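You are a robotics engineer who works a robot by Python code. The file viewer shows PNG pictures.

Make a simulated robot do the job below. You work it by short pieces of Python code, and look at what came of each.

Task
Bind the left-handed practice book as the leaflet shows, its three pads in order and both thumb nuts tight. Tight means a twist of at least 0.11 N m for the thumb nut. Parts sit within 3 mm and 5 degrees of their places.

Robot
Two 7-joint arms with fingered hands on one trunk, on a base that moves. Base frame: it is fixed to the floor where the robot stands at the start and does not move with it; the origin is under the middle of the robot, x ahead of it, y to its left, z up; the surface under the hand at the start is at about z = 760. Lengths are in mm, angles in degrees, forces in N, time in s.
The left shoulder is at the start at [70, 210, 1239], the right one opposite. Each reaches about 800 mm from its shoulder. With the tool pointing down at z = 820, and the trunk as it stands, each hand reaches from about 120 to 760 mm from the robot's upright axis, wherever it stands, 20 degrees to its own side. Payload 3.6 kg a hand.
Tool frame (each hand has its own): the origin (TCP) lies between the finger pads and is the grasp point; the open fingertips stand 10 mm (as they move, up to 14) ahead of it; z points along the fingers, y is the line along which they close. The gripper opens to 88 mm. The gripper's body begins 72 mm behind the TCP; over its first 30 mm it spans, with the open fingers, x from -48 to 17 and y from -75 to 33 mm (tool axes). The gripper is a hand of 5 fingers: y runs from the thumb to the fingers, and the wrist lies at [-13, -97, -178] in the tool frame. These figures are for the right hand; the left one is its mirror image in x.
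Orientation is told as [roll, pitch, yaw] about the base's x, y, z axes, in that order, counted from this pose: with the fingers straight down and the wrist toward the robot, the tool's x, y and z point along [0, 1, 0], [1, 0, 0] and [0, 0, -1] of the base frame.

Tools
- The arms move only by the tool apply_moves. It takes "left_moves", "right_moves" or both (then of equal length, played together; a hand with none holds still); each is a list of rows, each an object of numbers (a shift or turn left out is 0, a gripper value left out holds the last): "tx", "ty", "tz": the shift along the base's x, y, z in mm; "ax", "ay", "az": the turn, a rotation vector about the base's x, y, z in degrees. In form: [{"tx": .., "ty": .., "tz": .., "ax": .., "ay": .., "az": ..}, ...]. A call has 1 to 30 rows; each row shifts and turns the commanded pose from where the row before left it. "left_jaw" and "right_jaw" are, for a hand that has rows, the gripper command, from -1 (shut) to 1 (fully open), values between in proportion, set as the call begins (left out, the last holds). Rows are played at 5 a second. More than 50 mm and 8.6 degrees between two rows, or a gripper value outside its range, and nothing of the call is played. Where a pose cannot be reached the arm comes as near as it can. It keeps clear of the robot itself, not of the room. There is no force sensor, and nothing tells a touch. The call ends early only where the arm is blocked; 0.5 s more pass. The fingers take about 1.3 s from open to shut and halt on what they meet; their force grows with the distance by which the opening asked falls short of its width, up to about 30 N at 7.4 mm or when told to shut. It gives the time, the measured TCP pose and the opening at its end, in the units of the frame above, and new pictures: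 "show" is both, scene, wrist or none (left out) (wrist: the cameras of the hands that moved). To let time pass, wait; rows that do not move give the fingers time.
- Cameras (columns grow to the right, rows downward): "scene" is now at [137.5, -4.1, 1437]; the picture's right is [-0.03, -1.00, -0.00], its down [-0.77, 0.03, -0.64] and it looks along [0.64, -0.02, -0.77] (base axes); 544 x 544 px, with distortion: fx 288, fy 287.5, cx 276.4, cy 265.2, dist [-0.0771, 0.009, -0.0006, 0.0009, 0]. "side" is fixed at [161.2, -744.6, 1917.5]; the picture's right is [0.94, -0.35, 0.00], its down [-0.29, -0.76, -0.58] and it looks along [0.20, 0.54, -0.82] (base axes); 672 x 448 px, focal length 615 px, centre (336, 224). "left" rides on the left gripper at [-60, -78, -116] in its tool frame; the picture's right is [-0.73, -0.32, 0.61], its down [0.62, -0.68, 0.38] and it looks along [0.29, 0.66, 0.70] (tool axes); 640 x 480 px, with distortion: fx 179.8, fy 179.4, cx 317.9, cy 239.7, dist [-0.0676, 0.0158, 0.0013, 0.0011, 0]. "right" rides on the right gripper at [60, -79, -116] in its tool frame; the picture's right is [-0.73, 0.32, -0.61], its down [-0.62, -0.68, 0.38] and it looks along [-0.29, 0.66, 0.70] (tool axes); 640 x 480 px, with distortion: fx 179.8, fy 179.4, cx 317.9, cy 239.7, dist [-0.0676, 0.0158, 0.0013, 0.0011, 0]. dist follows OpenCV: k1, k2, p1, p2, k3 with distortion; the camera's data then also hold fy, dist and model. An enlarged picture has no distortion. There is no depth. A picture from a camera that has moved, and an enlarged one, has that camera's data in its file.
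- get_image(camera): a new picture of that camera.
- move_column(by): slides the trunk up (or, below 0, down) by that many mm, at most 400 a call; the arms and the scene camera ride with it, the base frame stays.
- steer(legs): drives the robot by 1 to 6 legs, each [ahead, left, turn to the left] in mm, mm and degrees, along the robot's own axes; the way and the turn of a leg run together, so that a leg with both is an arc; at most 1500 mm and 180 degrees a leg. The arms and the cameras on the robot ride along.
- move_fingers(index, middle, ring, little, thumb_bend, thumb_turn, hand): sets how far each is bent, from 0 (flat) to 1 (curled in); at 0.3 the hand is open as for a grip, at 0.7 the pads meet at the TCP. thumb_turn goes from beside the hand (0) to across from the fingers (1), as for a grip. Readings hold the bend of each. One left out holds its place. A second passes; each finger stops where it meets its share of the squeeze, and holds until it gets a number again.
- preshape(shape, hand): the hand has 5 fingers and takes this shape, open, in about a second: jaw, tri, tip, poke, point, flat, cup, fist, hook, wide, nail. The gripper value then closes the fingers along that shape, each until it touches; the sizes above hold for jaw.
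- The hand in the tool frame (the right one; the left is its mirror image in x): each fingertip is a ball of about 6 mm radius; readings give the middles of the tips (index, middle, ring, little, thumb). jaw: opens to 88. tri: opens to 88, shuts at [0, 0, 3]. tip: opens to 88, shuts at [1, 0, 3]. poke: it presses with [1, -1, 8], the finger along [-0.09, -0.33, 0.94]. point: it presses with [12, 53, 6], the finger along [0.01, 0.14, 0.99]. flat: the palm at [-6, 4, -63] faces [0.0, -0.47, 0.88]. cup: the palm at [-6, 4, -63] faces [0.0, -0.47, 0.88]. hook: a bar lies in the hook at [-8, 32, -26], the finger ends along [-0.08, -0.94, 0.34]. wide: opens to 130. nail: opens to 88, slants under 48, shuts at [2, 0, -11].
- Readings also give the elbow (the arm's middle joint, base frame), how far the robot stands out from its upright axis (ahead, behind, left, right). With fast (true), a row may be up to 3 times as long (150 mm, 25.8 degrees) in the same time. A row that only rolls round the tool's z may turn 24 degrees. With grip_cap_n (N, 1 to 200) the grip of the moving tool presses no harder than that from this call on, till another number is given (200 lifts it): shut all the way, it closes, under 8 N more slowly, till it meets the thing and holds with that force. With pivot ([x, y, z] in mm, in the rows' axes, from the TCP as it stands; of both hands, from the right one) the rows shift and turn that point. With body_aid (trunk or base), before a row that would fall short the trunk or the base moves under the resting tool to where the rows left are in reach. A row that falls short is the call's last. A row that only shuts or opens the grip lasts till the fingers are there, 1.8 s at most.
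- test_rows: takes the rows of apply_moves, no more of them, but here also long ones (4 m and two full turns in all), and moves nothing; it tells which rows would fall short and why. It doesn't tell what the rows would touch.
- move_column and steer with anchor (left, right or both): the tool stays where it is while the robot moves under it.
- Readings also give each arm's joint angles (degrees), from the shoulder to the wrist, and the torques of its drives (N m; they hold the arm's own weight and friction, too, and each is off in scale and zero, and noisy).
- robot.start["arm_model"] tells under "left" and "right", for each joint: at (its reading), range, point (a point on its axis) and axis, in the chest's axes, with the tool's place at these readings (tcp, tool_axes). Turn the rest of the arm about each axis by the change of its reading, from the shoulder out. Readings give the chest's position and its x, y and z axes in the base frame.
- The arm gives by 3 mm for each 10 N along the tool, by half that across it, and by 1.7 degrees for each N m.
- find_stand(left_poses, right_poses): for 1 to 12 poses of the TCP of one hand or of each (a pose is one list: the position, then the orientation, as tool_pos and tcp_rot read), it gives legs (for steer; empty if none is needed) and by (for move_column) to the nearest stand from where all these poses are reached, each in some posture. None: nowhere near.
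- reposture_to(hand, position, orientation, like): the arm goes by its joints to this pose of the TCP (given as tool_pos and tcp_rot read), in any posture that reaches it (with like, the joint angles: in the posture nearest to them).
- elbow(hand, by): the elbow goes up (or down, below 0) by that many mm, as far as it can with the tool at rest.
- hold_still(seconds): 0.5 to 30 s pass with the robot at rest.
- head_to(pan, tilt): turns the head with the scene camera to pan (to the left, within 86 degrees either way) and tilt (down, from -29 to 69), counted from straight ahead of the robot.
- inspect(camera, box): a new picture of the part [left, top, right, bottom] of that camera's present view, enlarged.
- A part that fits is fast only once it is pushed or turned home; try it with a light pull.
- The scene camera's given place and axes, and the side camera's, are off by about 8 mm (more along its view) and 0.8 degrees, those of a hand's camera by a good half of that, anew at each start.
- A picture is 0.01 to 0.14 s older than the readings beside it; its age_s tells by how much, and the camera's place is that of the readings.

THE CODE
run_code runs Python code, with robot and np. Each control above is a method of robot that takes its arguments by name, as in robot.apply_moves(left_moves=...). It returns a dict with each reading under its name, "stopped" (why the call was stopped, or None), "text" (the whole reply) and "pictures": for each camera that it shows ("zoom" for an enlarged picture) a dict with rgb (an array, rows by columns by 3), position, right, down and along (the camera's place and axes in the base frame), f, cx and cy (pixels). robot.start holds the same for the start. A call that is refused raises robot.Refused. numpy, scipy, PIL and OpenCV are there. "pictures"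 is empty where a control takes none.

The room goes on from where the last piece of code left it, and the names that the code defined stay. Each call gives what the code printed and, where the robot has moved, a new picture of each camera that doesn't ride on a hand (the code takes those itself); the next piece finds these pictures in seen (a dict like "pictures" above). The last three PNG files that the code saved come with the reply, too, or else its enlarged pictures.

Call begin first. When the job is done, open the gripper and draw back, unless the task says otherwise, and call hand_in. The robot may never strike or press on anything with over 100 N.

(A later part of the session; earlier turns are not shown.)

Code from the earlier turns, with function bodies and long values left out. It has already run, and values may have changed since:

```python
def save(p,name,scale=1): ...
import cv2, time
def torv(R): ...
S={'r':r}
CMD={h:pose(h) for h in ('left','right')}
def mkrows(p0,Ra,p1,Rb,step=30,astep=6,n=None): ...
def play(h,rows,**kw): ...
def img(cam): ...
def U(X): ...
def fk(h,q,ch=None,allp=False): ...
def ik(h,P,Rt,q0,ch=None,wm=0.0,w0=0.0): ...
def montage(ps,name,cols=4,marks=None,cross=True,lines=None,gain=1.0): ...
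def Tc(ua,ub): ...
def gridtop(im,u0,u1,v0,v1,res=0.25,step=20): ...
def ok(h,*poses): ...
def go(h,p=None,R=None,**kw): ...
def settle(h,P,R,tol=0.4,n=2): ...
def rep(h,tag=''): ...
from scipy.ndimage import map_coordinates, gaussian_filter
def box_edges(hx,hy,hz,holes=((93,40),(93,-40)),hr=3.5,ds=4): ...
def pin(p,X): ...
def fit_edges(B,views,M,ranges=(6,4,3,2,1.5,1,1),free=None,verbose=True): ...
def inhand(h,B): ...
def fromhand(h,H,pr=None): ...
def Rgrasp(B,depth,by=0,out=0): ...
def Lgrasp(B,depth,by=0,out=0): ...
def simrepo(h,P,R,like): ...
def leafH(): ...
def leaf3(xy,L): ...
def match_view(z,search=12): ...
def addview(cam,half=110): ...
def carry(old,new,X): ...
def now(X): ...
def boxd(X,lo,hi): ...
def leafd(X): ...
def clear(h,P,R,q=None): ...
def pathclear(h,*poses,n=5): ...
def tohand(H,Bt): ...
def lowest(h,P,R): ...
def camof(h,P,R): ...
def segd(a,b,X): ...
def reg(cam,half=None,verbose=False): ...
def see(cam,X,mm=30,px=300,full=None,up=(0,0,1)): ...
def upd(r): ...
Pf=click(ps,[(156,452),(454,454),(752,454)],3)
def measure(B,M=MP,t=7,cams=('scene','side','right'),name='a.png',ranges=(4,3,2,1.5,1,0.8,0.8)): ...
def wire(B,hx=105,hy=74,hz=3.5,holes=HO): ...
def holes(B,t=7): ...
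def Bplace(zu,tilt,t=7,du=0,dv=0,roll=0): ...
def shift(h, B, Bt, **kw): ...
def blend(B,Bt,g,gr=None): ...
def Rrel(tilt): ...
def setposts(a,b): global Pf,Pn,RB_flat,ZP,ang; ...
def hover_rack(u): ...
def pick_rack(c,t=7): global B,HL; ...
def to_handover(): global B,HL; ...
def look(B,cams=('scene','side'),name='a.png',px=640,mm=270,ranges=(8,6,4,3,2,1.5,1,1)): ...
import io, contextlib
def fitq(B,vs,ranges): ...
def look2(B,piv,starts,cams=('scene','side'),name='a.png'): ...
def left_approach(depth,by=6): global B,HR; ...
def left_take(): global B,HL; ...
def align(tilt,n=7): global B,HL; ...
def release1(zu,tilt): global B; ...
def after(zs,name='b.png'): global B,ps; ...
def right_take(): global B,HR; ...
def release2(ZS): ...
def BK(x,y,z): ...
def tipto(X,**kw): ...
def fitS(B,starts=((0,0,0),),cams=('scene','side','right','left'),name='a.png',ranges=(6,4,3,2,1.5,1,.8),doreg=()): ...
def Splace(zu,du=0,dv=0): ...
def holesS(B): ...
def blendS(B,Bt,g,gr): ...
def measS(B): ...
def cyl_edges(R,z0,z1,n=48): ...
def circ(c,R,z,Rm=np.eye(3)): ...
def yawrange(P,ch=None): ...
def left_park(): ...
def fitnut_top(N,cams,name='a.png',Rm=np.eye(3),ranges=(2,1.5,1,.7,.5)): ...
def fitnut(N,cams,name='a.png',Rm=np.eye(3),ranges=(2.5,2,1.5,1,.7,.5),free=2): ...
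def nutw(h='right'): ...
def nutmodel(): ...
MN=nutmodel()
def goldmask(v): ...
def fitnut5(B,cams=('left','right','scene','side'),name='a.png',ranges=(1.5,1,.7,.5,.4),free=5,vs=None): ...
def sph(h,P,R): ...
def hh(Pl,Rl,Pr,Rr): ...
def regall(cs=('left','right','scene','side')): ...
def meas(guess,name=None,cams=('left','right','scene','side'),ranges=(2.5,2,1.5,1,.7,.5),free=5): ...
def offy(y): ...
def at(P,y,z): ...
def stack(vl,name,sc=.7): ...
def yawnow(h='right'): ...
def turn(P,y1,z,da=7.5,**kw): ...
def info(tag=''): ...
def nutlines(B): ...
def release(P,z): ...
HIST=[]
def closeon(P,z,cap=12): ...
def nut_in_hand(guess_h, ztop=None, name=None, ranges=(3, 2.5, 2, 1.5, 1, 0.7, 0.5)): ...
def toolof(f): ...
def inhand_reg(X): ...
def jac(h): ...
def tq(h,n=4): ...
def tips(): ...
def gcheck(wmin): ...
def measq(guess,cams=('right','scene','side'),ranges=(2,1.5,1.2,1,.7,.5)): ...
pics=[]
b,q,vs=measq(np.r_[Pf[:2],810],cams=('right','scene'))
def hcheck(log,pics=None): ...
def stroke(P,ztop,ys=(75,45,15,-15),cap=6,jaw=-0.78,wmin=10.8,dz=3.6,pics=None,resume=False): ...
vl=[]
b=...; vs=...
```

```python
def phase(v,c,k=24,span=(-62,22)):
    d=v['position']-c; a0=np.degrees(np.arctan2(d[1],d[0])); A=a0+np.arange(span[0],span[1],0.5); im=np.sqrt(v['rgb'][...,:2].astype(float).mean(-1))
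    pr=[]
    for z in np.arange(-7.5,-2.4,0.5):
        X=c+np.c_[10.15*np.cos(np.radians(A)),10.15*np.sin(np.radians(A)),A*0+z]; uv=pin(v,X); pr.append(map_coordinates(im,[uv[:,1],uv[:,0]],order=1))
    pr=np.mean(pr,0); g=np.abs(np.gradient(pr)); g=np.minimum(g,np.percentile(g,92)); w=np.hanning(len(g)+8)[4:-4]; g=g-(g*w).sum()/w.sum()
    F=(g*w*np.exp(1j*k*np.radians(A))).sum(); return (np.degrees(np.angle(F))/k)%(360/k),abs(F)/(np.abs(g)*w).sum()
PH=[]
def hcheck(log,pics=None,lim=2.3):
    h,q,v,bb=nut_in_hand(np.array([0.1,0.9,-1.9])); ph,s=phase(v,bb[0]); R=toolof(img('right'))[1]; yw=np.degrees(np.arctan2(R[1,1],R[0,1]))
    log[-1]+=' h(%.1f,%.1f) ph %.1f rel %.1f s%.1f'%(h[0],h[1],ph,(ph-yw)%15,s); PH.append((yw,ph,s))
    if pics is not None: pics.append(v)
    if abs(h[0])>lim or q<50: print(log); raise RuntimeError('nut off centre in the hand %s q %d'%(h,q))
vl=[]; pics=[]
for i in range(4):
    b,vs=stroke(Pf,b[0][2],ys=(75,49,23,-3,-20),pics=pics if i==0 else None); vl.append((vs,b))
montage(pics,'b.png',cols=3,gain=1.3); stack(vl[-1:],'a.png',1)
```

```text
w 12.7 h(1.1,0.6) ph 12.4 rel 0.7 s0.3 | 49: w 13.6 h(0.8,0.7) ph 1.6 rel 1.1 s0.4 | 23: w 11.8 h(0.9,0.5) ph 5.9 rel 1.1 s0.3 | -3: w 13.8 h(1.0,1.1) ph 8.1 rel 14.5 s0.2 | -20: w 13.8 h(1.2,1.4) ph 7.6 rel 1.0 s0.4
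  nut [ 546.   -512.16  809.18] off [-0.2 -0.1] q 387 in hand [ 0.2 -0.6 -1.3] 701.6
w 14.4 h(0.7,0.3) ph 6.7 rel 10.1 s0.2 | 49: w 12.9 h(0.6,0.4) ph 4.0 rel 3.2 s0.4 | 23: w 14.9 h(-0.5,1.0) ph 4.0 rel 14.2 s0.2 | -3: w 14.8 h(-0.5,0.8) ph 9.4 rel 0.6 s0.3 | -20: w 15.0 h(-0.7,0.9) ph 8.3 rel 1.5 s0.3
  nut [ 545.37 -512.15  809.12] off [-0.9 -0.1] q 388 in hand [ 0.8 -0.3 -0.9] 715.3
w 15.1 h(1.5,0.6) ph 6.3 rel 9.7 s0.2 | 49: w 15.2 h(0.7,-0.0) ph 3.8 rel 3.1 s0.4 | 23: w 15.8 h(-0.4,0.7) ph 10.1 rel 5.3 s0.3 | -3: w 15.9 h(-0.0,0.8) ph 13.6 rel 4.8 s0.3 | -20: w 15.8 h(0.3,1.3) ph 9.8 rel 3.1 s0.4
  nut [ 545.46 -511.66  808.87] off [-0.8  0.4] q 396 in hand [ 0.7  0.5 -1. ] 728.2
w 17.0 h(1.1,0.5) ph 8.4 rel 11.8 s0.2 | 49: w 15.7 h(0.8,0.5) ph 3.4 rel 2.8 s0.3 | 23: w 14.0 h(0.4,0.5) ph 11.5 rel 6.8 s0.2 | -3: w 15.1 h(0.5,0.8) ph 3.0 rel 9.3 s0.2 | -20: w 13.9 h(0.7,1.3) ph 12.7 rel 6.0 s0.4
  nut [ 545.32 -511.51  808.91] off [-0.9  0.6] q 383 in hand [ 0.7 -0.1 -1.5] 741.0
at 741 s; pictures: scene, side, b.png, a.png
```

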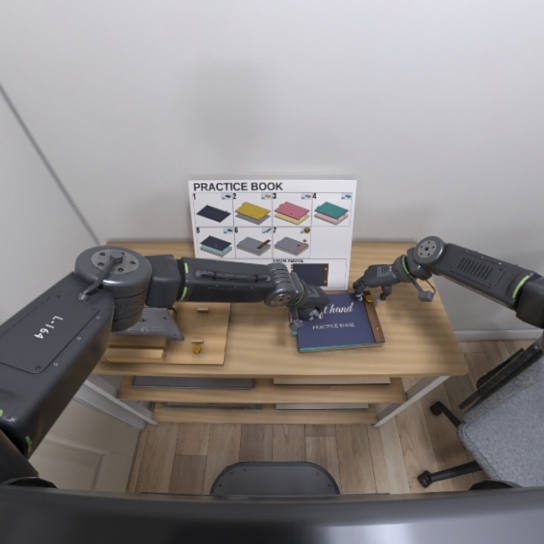

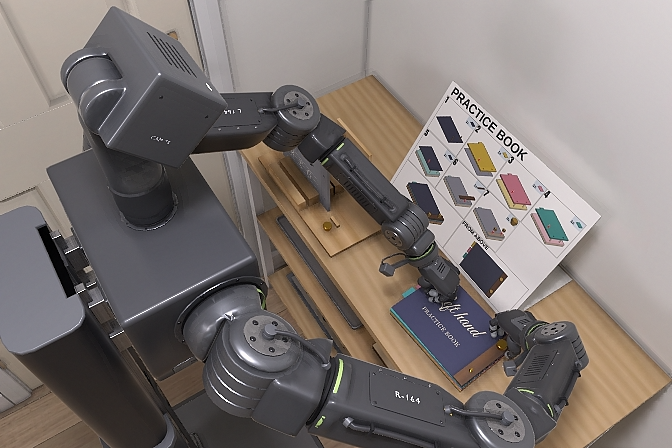

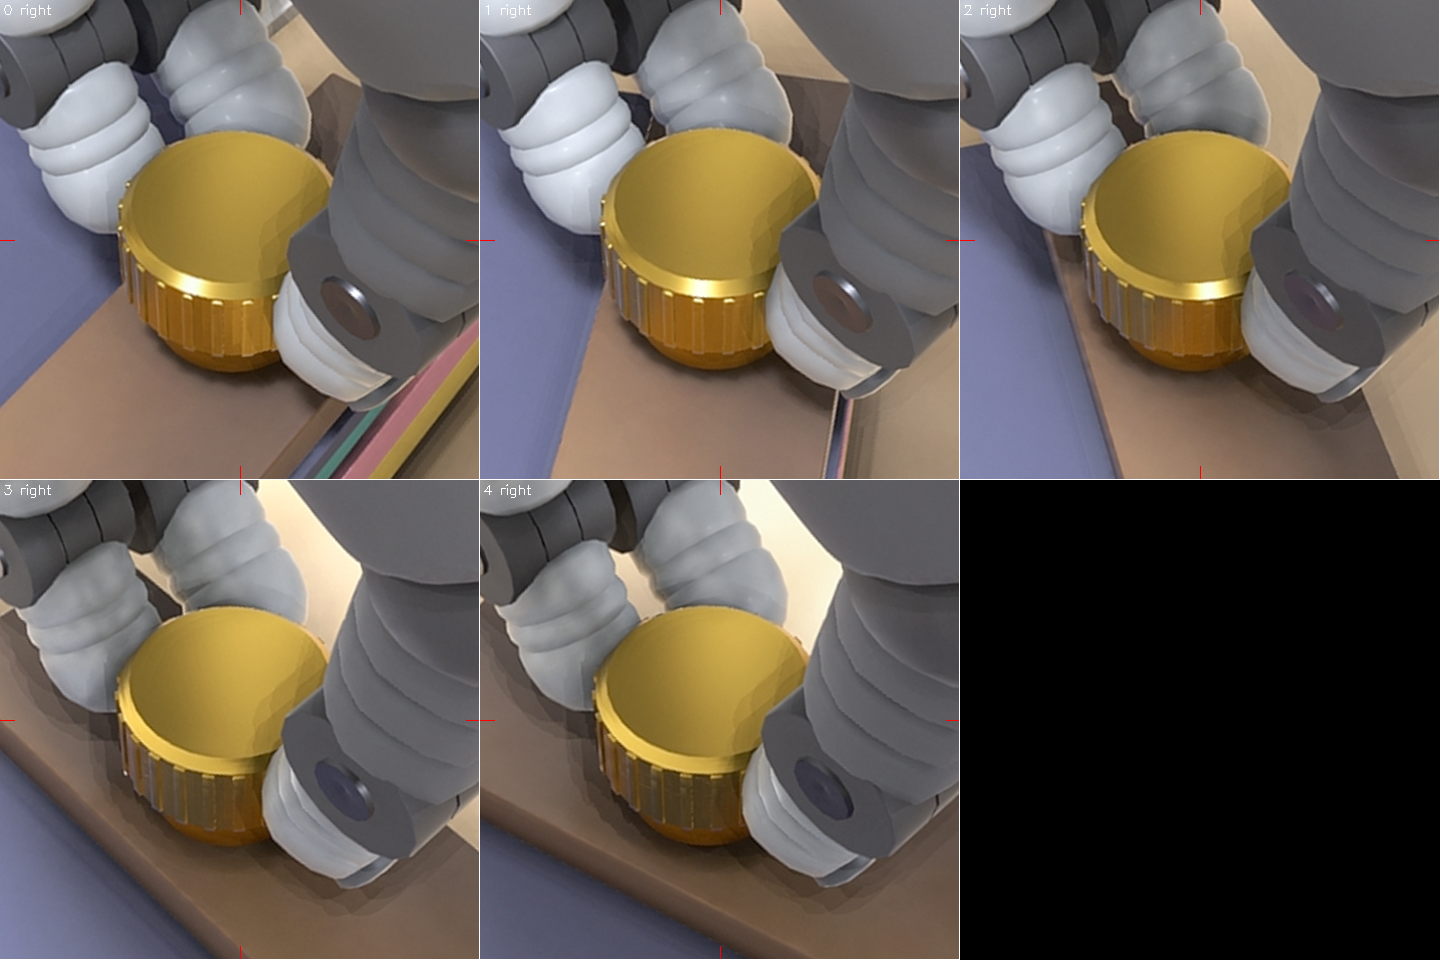

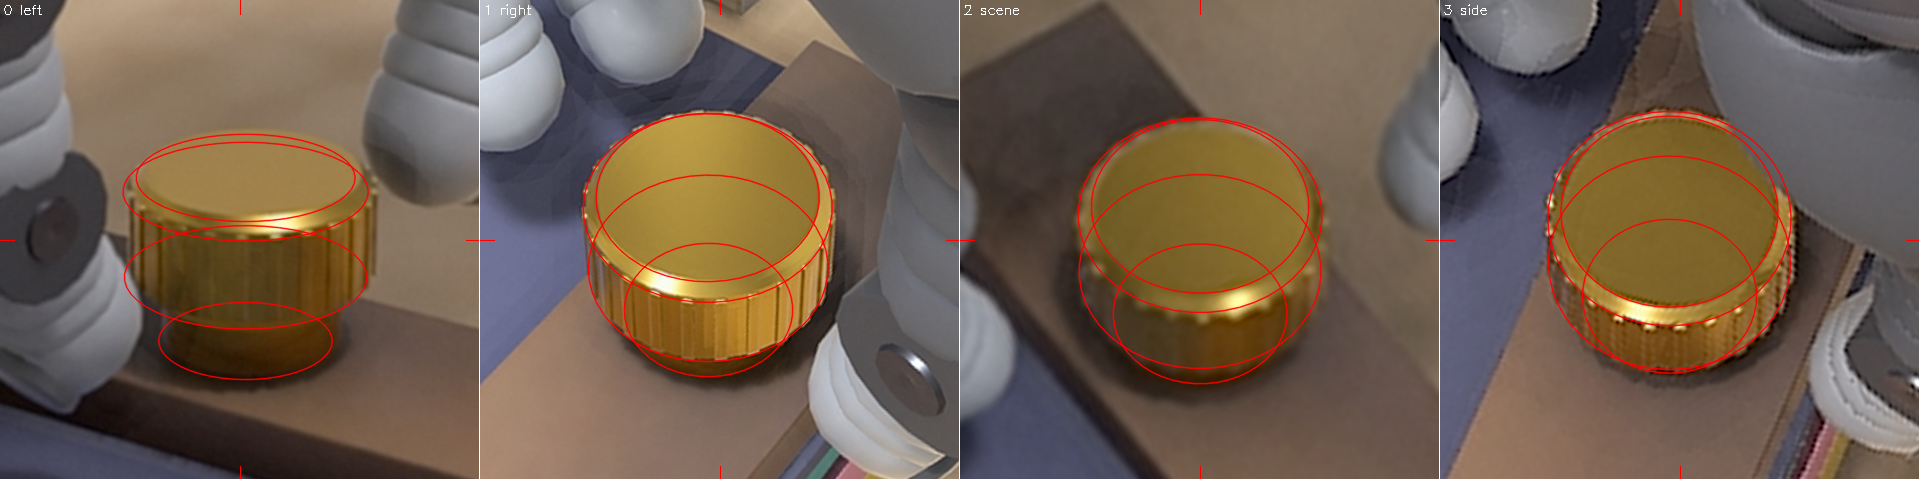

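```python
Pf=np.r_[(0.3*Pf+0.7*b[0])[:2],802.5]
vl=[]; pics=[]
for i in range(2):
    b,vs=stroke(Pf,b[0][2],ys=(75,49,23,-3,-20),cap=10,jaw=-0.85,wmin=9.5,dz=4.0,pics=pics); vl.append((vs,b))
montage([dict(p,rgb=cv2.resize(p['rgb'],(380,380))) for p in pics],'b.png',cols=5,gain=1.3); stack(vl[-1:],'a.png',1)
```

```text
w 17.2 h(0.3,1.2) ph 10.2 rel 13.5 s0.2 | 49: w 16.4 h(-0.1,1.0) ph 4.7 rel 3.7 s0.3 | 23: w 16.0 h(-0.4,1.4) ph 8.6 rel 4.0 s0.2 | -3: w 16.0 h(0.2,1.4) ph 12.6 rel 3.7 s0.3 | -20: w 16.8 h(0.5,1.9) ph 7.6 rel 0.8 s0.4
  nut [ 545.49 -511.28  808.37] off [-0.1  0.4] q 400 in hand [-0.5  0.5 -1.1] 753.8
w 13.3 h(0.0,0.6) ph 5.2 rel 8.4 s0.3 | 49: w 12.8 h(-0.5,0.5) ph 0.7 rel 14.6 s0.3 | 23: w 12.8 h(-1.0,1.5) ph 10.5 rel 5.6 s0.1 | -3: w 12.4 h(-0.2,1.7) ph 11.3 rel 2.3 s0.2 | -20: w 12.4 h(0.1,1.8) ph 7.2 rel 0.5 s0.3
  nut [ 545.14 -511.48  808.31] off [-0.5  0.2] q 399 in hand [-0.   0.2 -1.2] 767.0
at 767 s; pictures: scene, side, b.png, a.png
```

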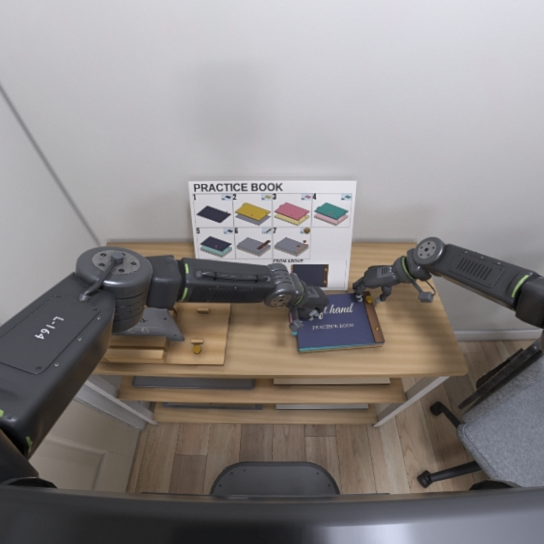

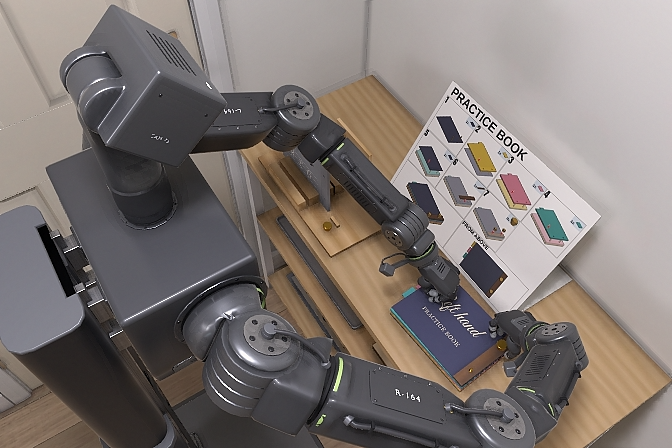

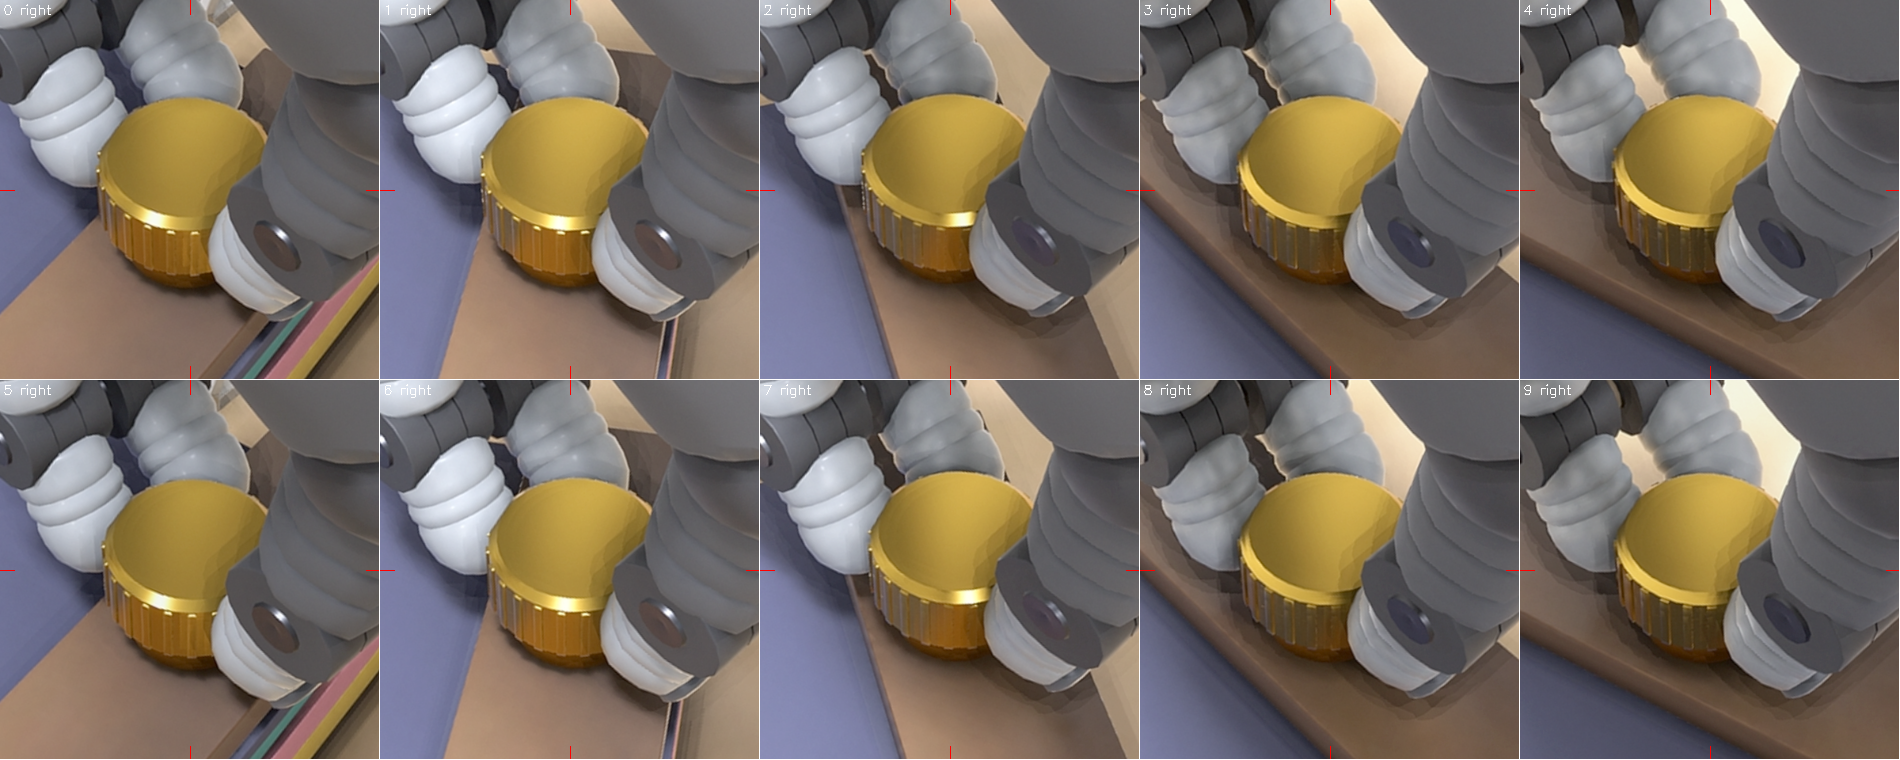

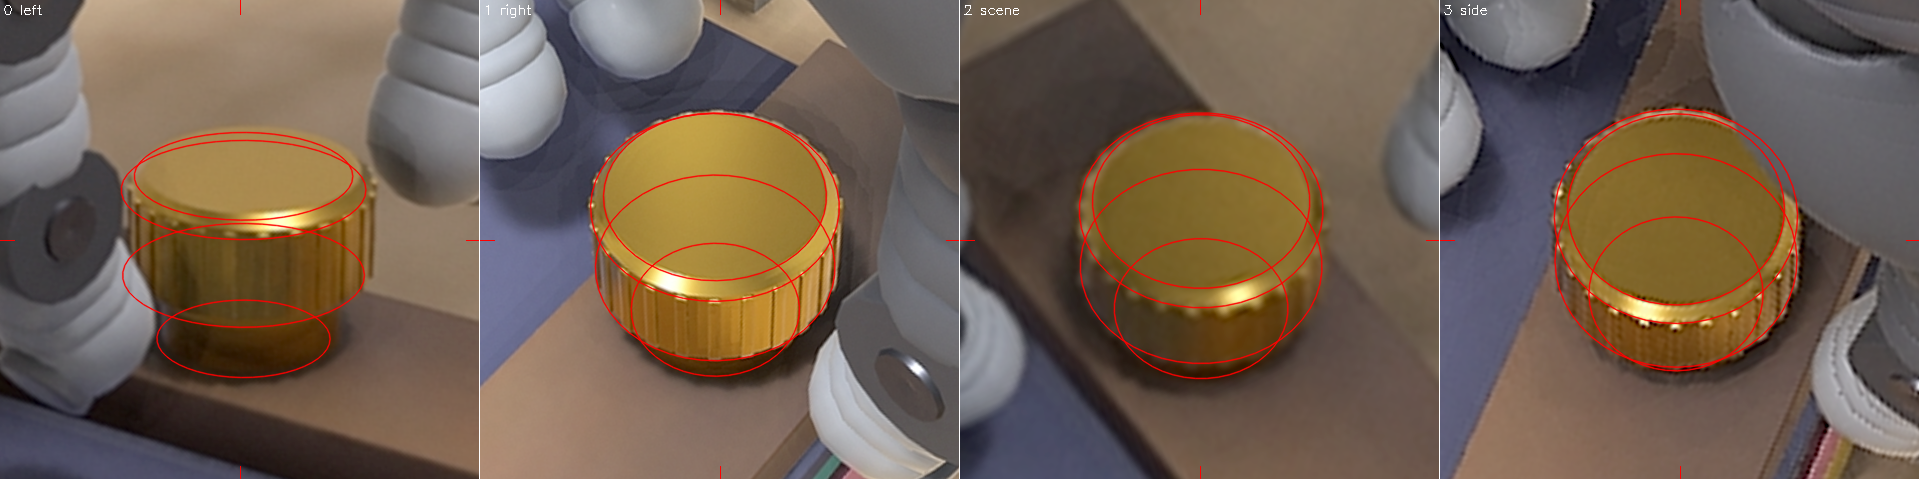

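```python
T=np.array([upd(robot.hold_still(seconds=0.5))['right_joint torques'] for _ in range(10)]); print(T); sg=T.std(0,ddof=1); print(sg)
def jacq(h,q):
    q=np.array(q,float); p0,R0=fk(h,q)[:2]; J=np.zeros((6,7))
    for i in range(7):
        q1=q.copy(); q1[i]+=0.1; p1,R1=fk(h,q1)[:2]; J[:3,i]=(p1-p0)/1000/np.radians(.1); J[3:,i]=torv(R1@R0.T)/0.1
    return J
for y in (75,60,45,30,15,0,-15):
    q,e,mg=ik('right',*at(Pf,y,805),np.array(S['r']['right_joint angles']),wm=1,w0=0.05); J=jacq('right',q)
    out=[]
    for idx,pri in (([0,1,2,3,4,5],None),([0,1,2,5],None)):
        A=J[idx].T/np.maximum(sg,0.02)[:,None]; out.append(np.sqrt(np.diag(np.linalg.inv(A.T@A))).round(2))
    print(y,q.round(0),'Jz',J[5].round(2),out)
```

```text
[[12.56  3.26  4.38  0.58  0.35  0.02  0.01]
 [12.6   3.08  4.36  0.87  0.33  0.03  0.04]
 [12.66  2.64  4.47  0.62  0.36 -0.03  0.03]
 [12.76  3.04  4.71  0.59  0.36  0.02  0.01]
 [12.54  3.42  4.47  0.65  0.33  0.    0.05]
 [12.9   3.19  4.49  0.49  0.33  0.04  0.06]
 [12.77  2.89  4.66  0.7   0.32 -0.01  0.04]
 [12.52  3.12  4.54  0.62  0.35 -0.01  0.06]
 [12.42  3.11  4.27  0.65  0.32 -0.02  0.05]
 [12.72  3.66  4.49  0.64  0.31  0.01  0.06]]
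[0.14 0.28 0.13 0.1  0.02 0.02 0.02]
75 [ 61.  44. -91.  60. 125. -48. -82.] Jz [-0.   -0.87 -0.35  0.87 -0.48 -0.6  -0.8 ] [array([1.19, 0.43, 0.72, 0.08, 0.22, 0.12]), array([0.11, 0.2 , 0.28, 0.02])]
60 [ 63.  48. -96.  69. 120. -34. -63.] Jz [-0.   -0.89 -0.31  0.85 -0.52 -0.54 -0.8 ] [array([0.99, 0.46, 0.67, 0.09, 0.17, 0.1 ]), array([0.13, 0.22, 0.32, 0.02])]
45 [  69.   50. -109.   77.  108.  -19.  -35.] Jz [-0.   -0.94 -0.23  0.8  -0.59 -0.34 -0.8 ] [array([0.87, 0.52, 0.67, 0.12, 0.14, 0.1 ]), array([0.18, 0.24, 0.39, 0.02])]
30 [ 45.  52. -72.  84.  62. -32.   4.] Jz [-0.   -0.7  -0.44  0.84 -0.36  0.04 -0.8 ] [array([0.82, 0.55, 0.55, 0.09, 0.13, 0.07]), array([0.24, 0.21, 0.4 , 0.02])]
15 [ 31.  47. -52.  88.  39. -44.  24.] Jz [-0.   -0.51 -0.59  0.79 -0.2   0.25 -0.8 ] [array([0.77, 0.59, 0.48, 0.09, 0.11, 0.05]), array([0.25, 0.17, 0.38, 0.02])]
0 [ 25.  43. -45.  91.  24. -54.  42.] Jz [-0.   -0.43 -0.67  0.74 -0.11  0.4  -0.8 ] [array([0.71, 0.6 , 0.43, 0.1 , 0.11, 0.05]), array([0.25, 0.14, 0.35, 0.02])]
-15 [ 28.  41. -49.  92.  15. -63.  61.] Jz [-0.   -0.46 -0.67  0.73 -0.11  0.53 -0.8 ] [array([0.68, 0.64, 0.43, 0.11, 0.1 , 0.06]), array([0.24, 0.11, 0.33, 0.02])]
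at 772 s; pictures: scene, side
```

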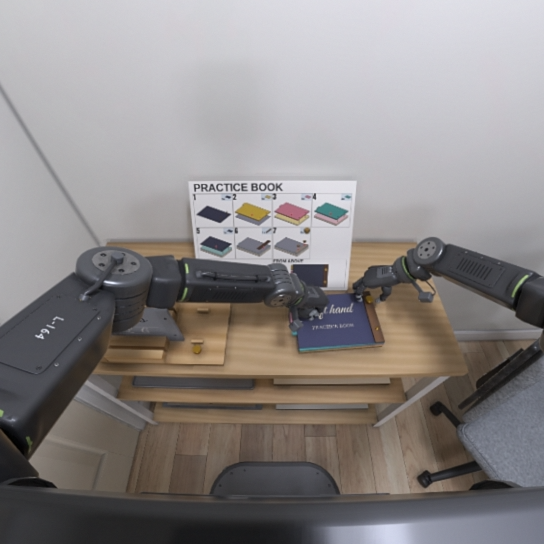

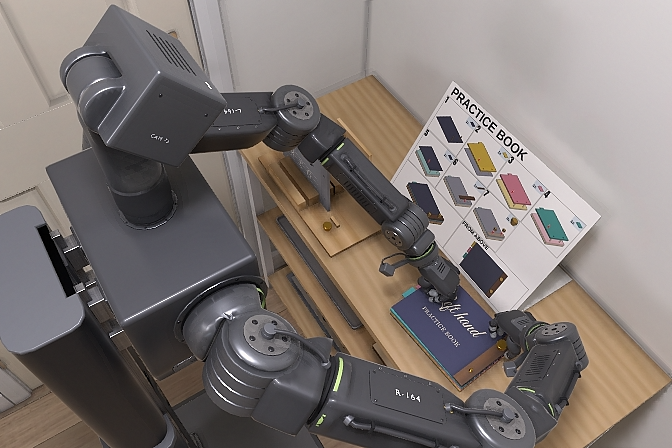

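```python
SG=np.array([.2,.25,.15,.1,.02,.02,.02])
def wrench(dt,q=None,pri=0.05):
    J=jacq('right',S['r']['right_joint angles'] if q is None else q); A=np.vstack([J.T/SG[:,None],np.eye(6)[3:5]/pri]); y=np.r_[dt/SG,0,0]
    w=np.linalg.lstsq(A,y,rcond=None)[0]; return np.r_[U(w[:3]),U(w[3:])]
def unwrap(v,c,R=None,span=(-75,40)):
    d=v['position']-c; a0=np.degrees(np.arctan2(d[1],d[0])); A=a0+np.arange(span[0],span[1],0.25); Z=np.arange(-0.6,-9.6,-0.2)
    X=c+np.stack([10.2*np.cos(np.radians(A))[None]+0*Z[:,None],10.2*np.sin(np.radians(A))[None]+0*Z[:,None],Z[:,None]+0*A[None]],-1); uv=pin(v,X.reshape(-1,3)).reshape(len(Z),len(A),2).astype('f4')
    return cv2.remap(v['rgb'],uv[...,0],uv[...,1],cv2.INTER_CUBIC),A
def phase(v,c,k=24,span=(-55,15)):
    im,A=unwrap(v,c,span=span); g=np.log(im[...,:2].astype(float).mean(-1)+10)
    top=g[2:7].mean(0); top=top-gaussian_filter(top,30); w=np.hanning(len(top)+40)[20:-20]
    F=(top*w*np.exp(1j*k*np.radians(A))).sum(); return (np.degrees(np.angle(F))/k)%(360/k),abs(F)/(np.abs(top)*w).sum()
TB={}
def stroke2(P,ztop,ys=(75,62,49,36,23,10,-3,-16),cap=10,jaw=-0.85,dz=4.0,nt=2,base=False,lim=2.3,back=True,name='b.png',stopM=None):
    rows=[]; pics=[]
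    p,R=at(P,ys[0],ztop-dz); play('right',mkrows(*CMD['right'],p,R,n=1)); play('right',[dict(tx=0)],right_jaw=jaw,grip_cap_n=cap)
    try:
        for i,y in enumerate(ys):
            if i: turn(P,y,ztop-dz-0.3)
            t=tq('right',nt); h,q,v,bb=nut_in_hand(np.array([0.1,0.9,-1.9])); ph,s=phase(v,bb[0]); R=toolof(img('right'))[1]; yw=np.degrees(np.arctan2(R[1,1],R[0,1]))
            tx=''; w=None
            if y in TB: w=wrench(t-TB[y]); tx='F %s Mz %.3f'%(w[:3].round(1),w[5])
            if base: TB[y]=t
            print('%4d w %.1f h(%.1f,%.1f) ph %4.1f rel %4.1f s%.1f yawerr %.1f'%(y,S['r']['right_grip_width'],h[0],h[1],ph,(ph-yw)%15,s,yw-11.6-y),t[3:].round(2),tx)
            rows.append(unwrap(v,bb[0])[0]); pics.append(v)
            if abs(h[0])>lim or q<50 or S['r']['right_grip_width']<8: print('off centre: stop'); break
            if stopM and w is not None and abs(w[5])>stopM: print('torque: stop'); break
    finally:
        release(P,ztop-dz)
    if name:
        a=np.vstack([np.clip(255*(r/255.)**.7,0,255).astype('u1') for r in rows]); a=cv2.resize(a,None,fx=1.5,fy=1.5)
        c=[cv2.resize(p['rgb'],(270,270)) for p in pics]+[np.zeros((270,270,3),'u1')]*8; c=np.vstack([np.hstack(c[:4]),np.hstack(c[4:8])])
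        H=max(a.shape[0],c.shape[0]); save(np.hstack([np.pad(x,((0,H-x.shape[0]),(0,0),(0,0))) for x in (a,c)]),name)
    if not back: return
    turn(P,ys[0] if back is True else back,ztop-dz-0.2,da=8); upd(robot.hold_still(seconds=0.5))
    b,q,vs=measq(np.r_[P[:2],ztop-0.2]); print('  nut',U(b[0]).round(2),'off',U(b[0]-P)[:2].round(1),'q',round(q),'in hand',inhand_reg(b[0]).round(1),S['r']['time']); HIST.append(U(b[0]))
    if q<250 or np.linalg.norm((b[0]-P)[:2])>2: raise RuntimeError('nut not where expected')
    return b,vs
Pf=np.r_[(0.3*Pf+0.7*b[0])[:2],802.5]
b,vs=stroke2(Pf,b[0][2],base=True)
b,vs=stroke2(Pf,b[0][2],name='c.png')
```

```text
75 w 14.4 h(-0.7,1.1) ph  6.0 rel  9.1 s0.7 yawerr 0.3 [1.04 0.57 0.29 0.02] 
  62 w 13.5 h(-0.6,0.9) ph 14.1 rel  0.2 s0.6 yawerr 0.3 [0.77 0.36 0.53 0.04] 
  49 w 13.8 h(-1.0,1.5) ph  2.8 rel  2.1 s0.7 yawerr 0.2 [0.68 0.22 0.25 0.07] 
  36 w 13.9 h(-0.9,1.4) ph  3.2 rel  0.3 s0.7 yawerr 0.3 [-0.16  0.04  0.44 -0.  ] 
  23 w 14.1 h(-1.0,1.3) ph  7.5 rel  2.5 s0.6 yawerr 0.4 [ 0.98 -0.11  0.46  0.06] 
  10 w 14.1 h(-1.1,1.3) ph  8.9 rel  2.2 s0.6 yawerr 0.1 [ 2.08 -0.18  0.34  0.06] 
  -3 w 14.6 h(-0.8,1.6) ph  9.7 rel  0.9 s0.6 yawerr 0.2 [ 2.66 -0.09  0.31  0.07] 
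 -16 w 14.6 h(-0.9,1.7) ph 11.5 rel  0.6 s0.6 yawerr 0.3 [ 2.3  -0.22  0.09  0.01] 
  nut [ 544.16 -511.69  808.14] off [-1.1 -0.2] q 387 in hand [ 0.1 -0.2 -1.4] 794.7
  75 w 13.9 h(-0.0,0.5) ph 12.2 rel  0.4 s0.7 yawerr 0.2 [1.26 0.7  0.2  0.07] F [-0.3  0.8 -0. ] Mz -0.023
  62 w 14.4 h(-0.3,0.4) ph  2.2 rel  3.3 s0.7 yawerr 0.3 [1.07 0.5  0.5  0.02] F [ 0.3  1.2 -0.5] Mz 0.069
  49 w 14.3 h(-0.2,0.2) ph  4.0 rel  3.3 s0.7 yawerr 0.1 [0.6  0.27 0.64 0.04] F [ 2.1  1.1 -0.4] Mz 0.027
  36 w 13.7 h(-0.0,0.3) ph  6.9 rel  4.3 s0.7 yawerr 0.0 [-0.22  0.    0.72  0.08] F [ 2.   1.2 -1. ] Mz -0.053
  23 w 14.0 h(-0.2,0.8) ph  8.4 rel  3.6 s0.7 yawerr 0.2 [ 1.32 -0.02  0.46  0.08] F [-0.8  0.4 -0.2] Mz -0.018
  10 w 13.7 h(-0.1,0.8) ph 11.5 rel  4.7 s0.7 yawerr 0.2 [ 1.84 -0.09  0.33  0.07] F [ 0.4  0.  -1.3] Mz 0.012
  -3 w 13.8 h(0.0,0.6) ph 13.2 rel  4.4 s0.7 yawerr 0.2 [ 2.24 -0.22  0.18  0.07] F [ 0.8 -0.6 -0.7] Mz -0.017
 -16 w 14.7 h(0.1,0.8) ph  1.5 rel  5.7 s0.7 yawerr 0.3 [ 2.23 -0.29  0.11  0.04] F [ 0.6  0.1 -0.2] Mz -0.021
  nut [ 543.66 -511.29  807.94] off [-1.6  0.2] q 396 in hand [ 1.1 -0.6 -0.5] 817.5
at 817 s; pictures: scene, side, b.png, c.png
```

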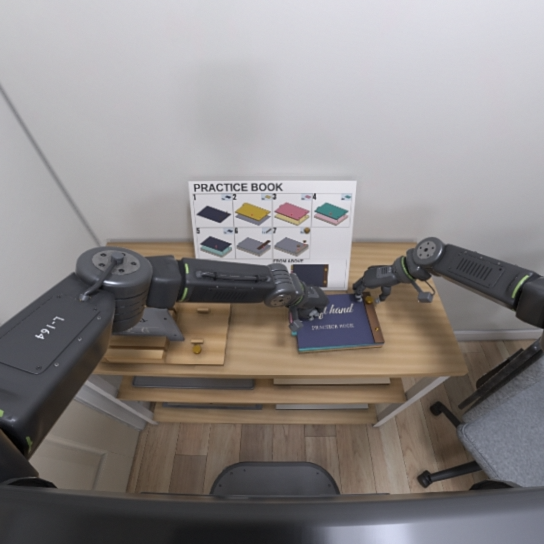

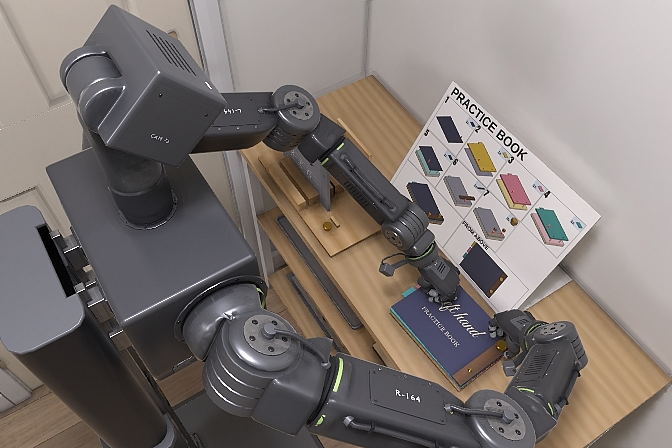

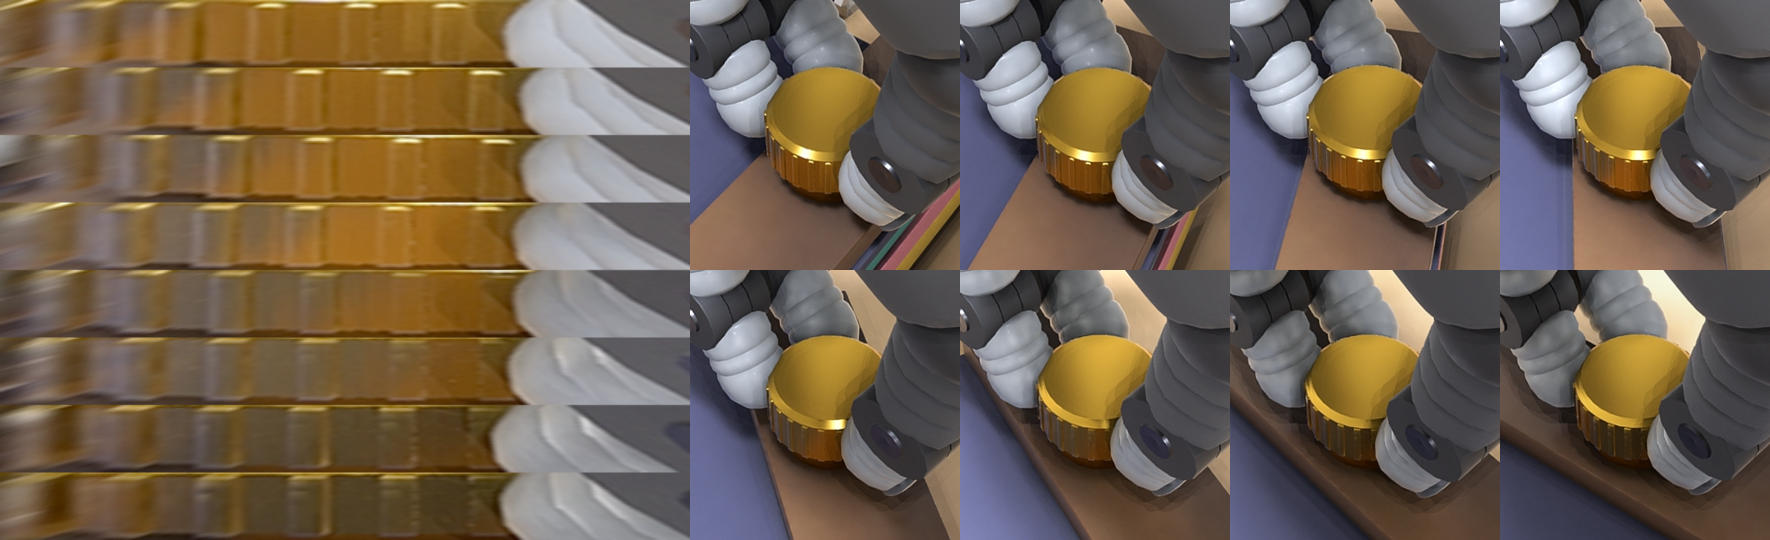

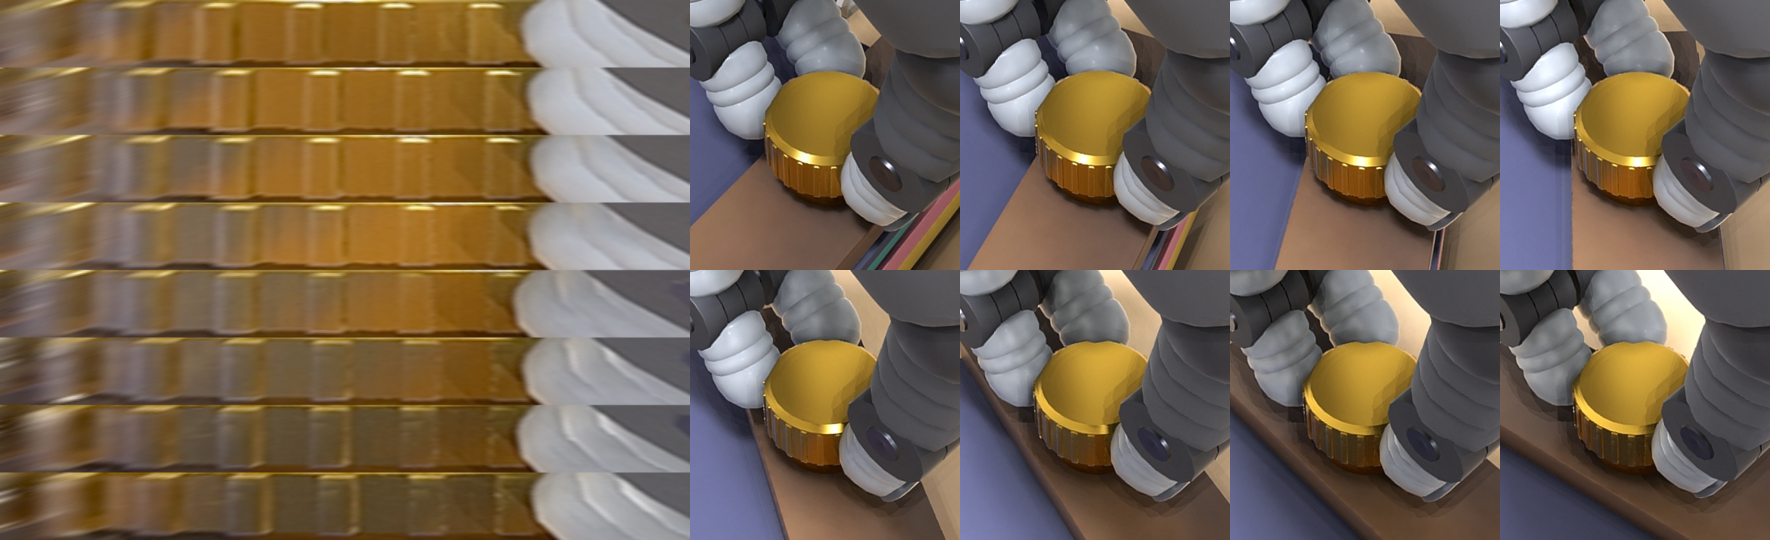

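```python
Pf=np.r_[(0.2*Pf+0.8*b[0])[:2],802.5]
b,vs=stroke2(Pf,b[0][2],dz=4.4,stopM=0.2)
montage(vs,'a.png',gain=1.4)
```

```text
75 w 15.7 h(0.1,0.8) ph  1.5 rel  4.7 s0.7 yawerr 0.2 [1.84 0.84 0.1  0.05] F [-0.8  1.7  0.1] Mz 0.010
  62 w 15.8 h(-0.4,0.9) ph  7.8 rel  9.0 s0.7 yawerr 0.2 [2.37 0.8  0.02 0.2 ] F [-2.3  3.3 -1. ] Mz -0.042
  49 w 15.1 h(-0.5,1.2) ph  8.1 rel  7.1 s0.7 yawerr 0.3 [2.28 0.52 0.15 0.21] F [-0.7  3.5 -1.1] Mz -0.056
  36 w 15.5 h(-0.3,1.3) ph  9.1 rel  6.2 s0.7 yawerr 0.3 [0.17 0.13 0.84 0.08] F [ 2.5  2.8 -2.4] Mz -0.058
  23 w 14.6 h(-0.2,1.7) ph 13.0 rel  8.2 s0.7 yawerr 0.2 [1.9  0.   0.86 0.15] F [ 0.4  2.4 -1. ] Mz -0.010
  10 w 14.7 h(-0.3,1.8) ph 14.3 rel  7.3 s0.7 yawerr 0.3 [ 1.72 -0.26  0.42  0.15] F [ 2.2  0.5 -1.9] Mz -0.067
  -3 w 15.1 h(-0.1,1.8) ph  6.1 rel 12.4 s0.7 yawerr 0.1 [ 2.16 -0.26  0.26  0.1 ] F [ 1.6 -0.4 -0.4] Mz -0.033
 -16 w 16.1 h(-0.3,2.2) ph  6.1 rel 10.2 s0.6 yawerr 0.3 [ 2.05 -0.2  -0.11  0.04] F [-0.4 -0.7 -0.2] Mz -0.060
  nut [ 543.42 -511.26  807.88] off [-0.6  0.1] q 388 in hand [ 0.  -0.9 -0.7] 840.4
at 840 s; pictures: scene, side, b.png, a.png
```

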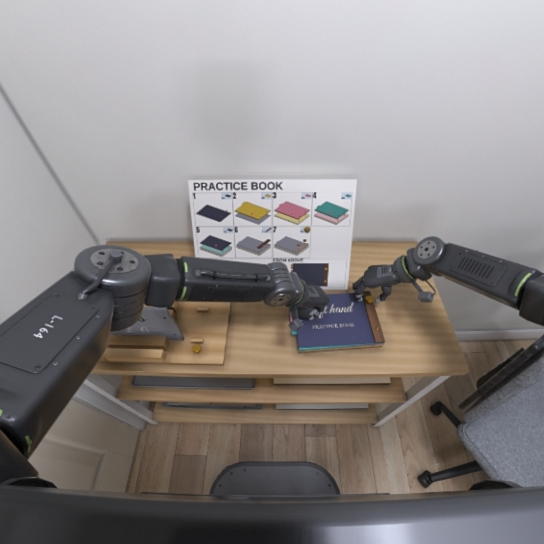

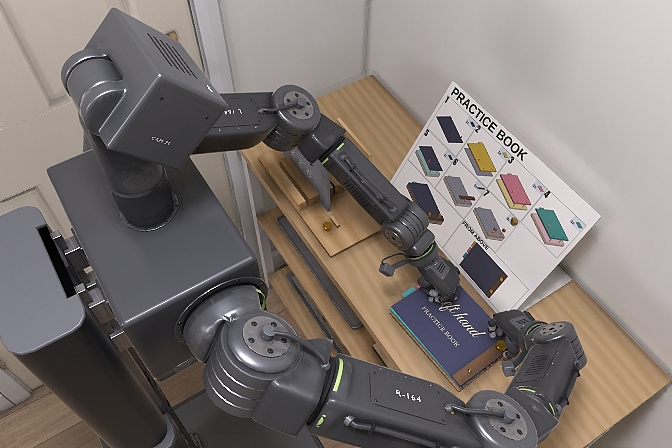

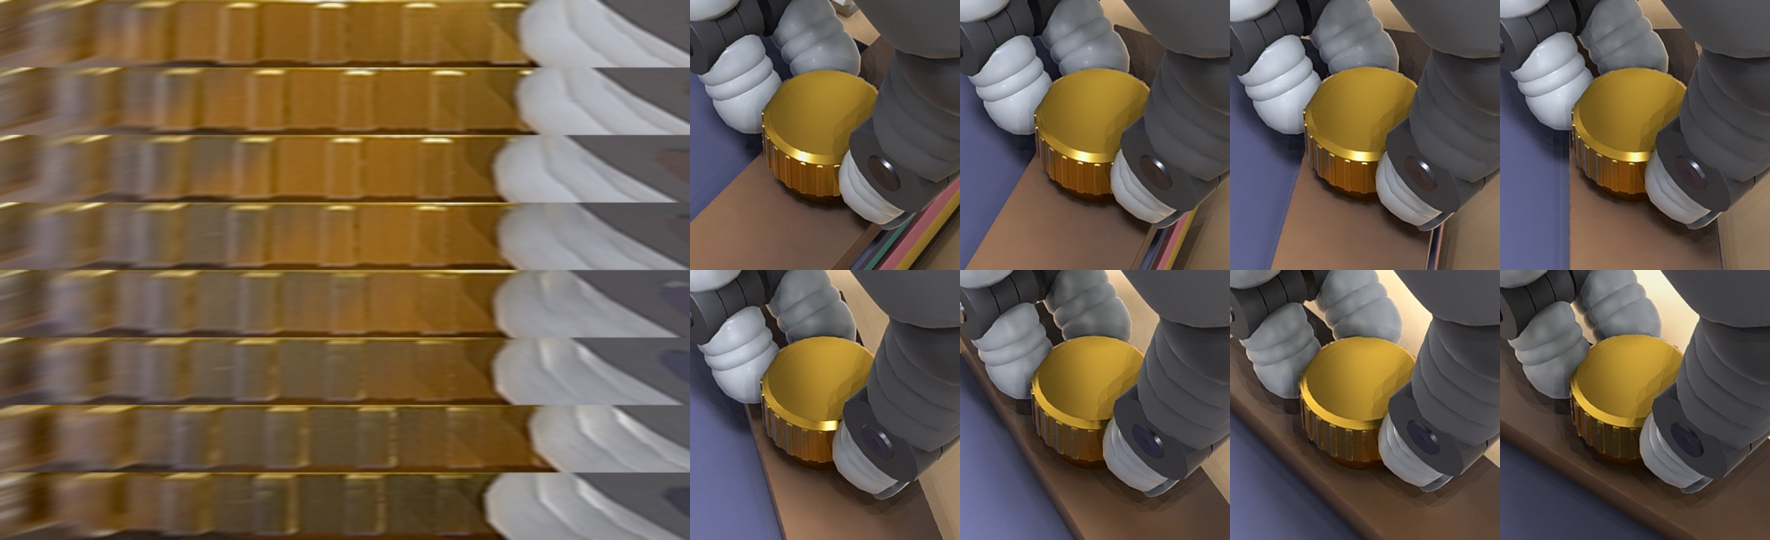

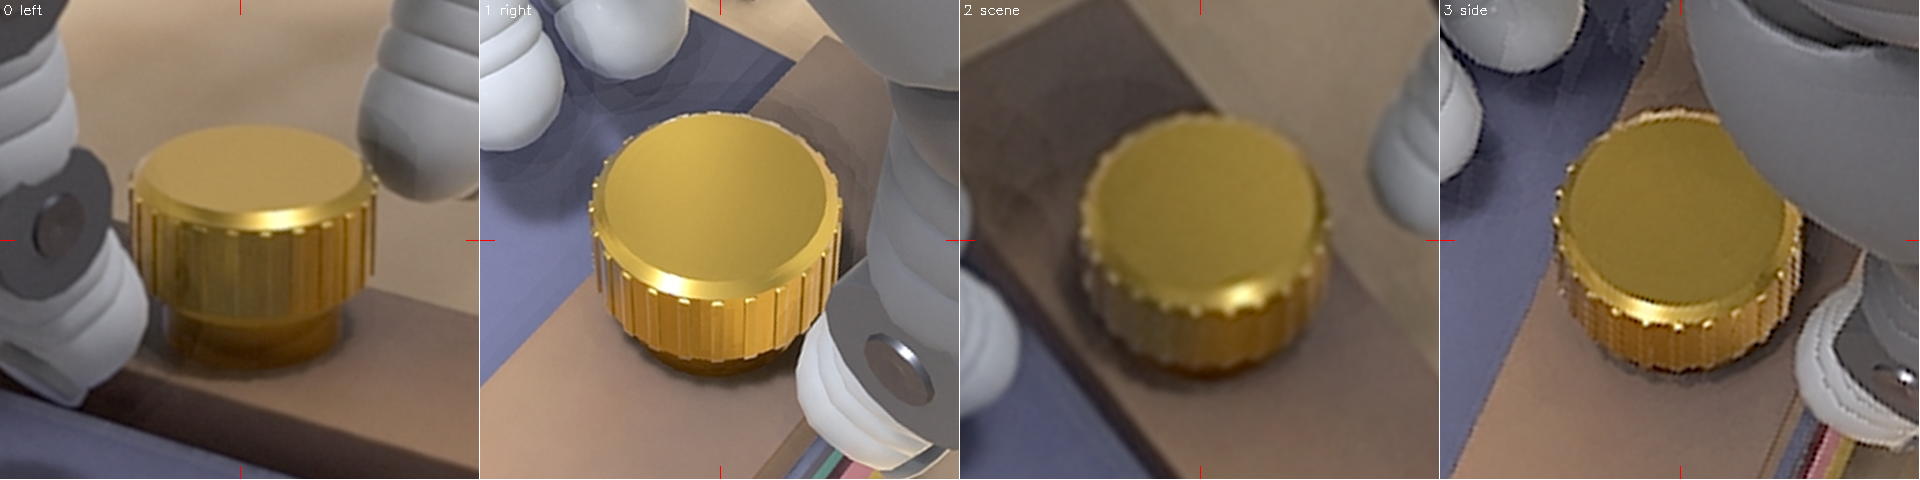

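```python
Pf=np.r_[(0.2*Pf+0.8*b[0])[:2],802.5]; ZT=807.8
YS=[75-6.5*i for i in range(15)]
TB0=dict(TB); TB.clear()
for y in YS:
    if y!=75: turn(Pf,y,ZT-4.7)
    TB[y]=tq('right',3)
    if y in TB0: print(y,wrench(TB0[y]-TB[y]).round(2))
turn(Pf,75,ZT-4.6,da=8); upd(robot.hold_still(seconds=0.5))
b,q,vs=measq(np.r_[Pf[:2],ZT]); print(U(b[0]),q,inhand_reg(b[0]))
```

```text
75.0 [ 1.29  2.03  0.01 -0.02 -0.04 -0.01]
62.0 [ 1.42  0.82  1.31  0.01 -0.04 -0.03]
49.0 [-0.87  0.29  0.99  0.02 -0.   -0.  ]
36.0 [-1.52 -0.42  1.54  0.04 -0.01  0.01]
23.0 [-0.    0.28  1.01  0.01  0.03 -0.02]
10.0 [-2.28  0.39  2.61 -0.03 -0.02 -0.01]
-3.0 [-2.1   1.3   1.29 -0.    0.05 -0.03]
-16.0 [-1.77  0.68  1.27  0.02  0.04  0.02]
[ 543.5  -511.56  807.94] 386.34 [-0.96 -0.67 -1.35]
at 879 s; pictures: scene, side, 3379_zoom.png, 3381_zoom.png, 3383_zoom.png
```

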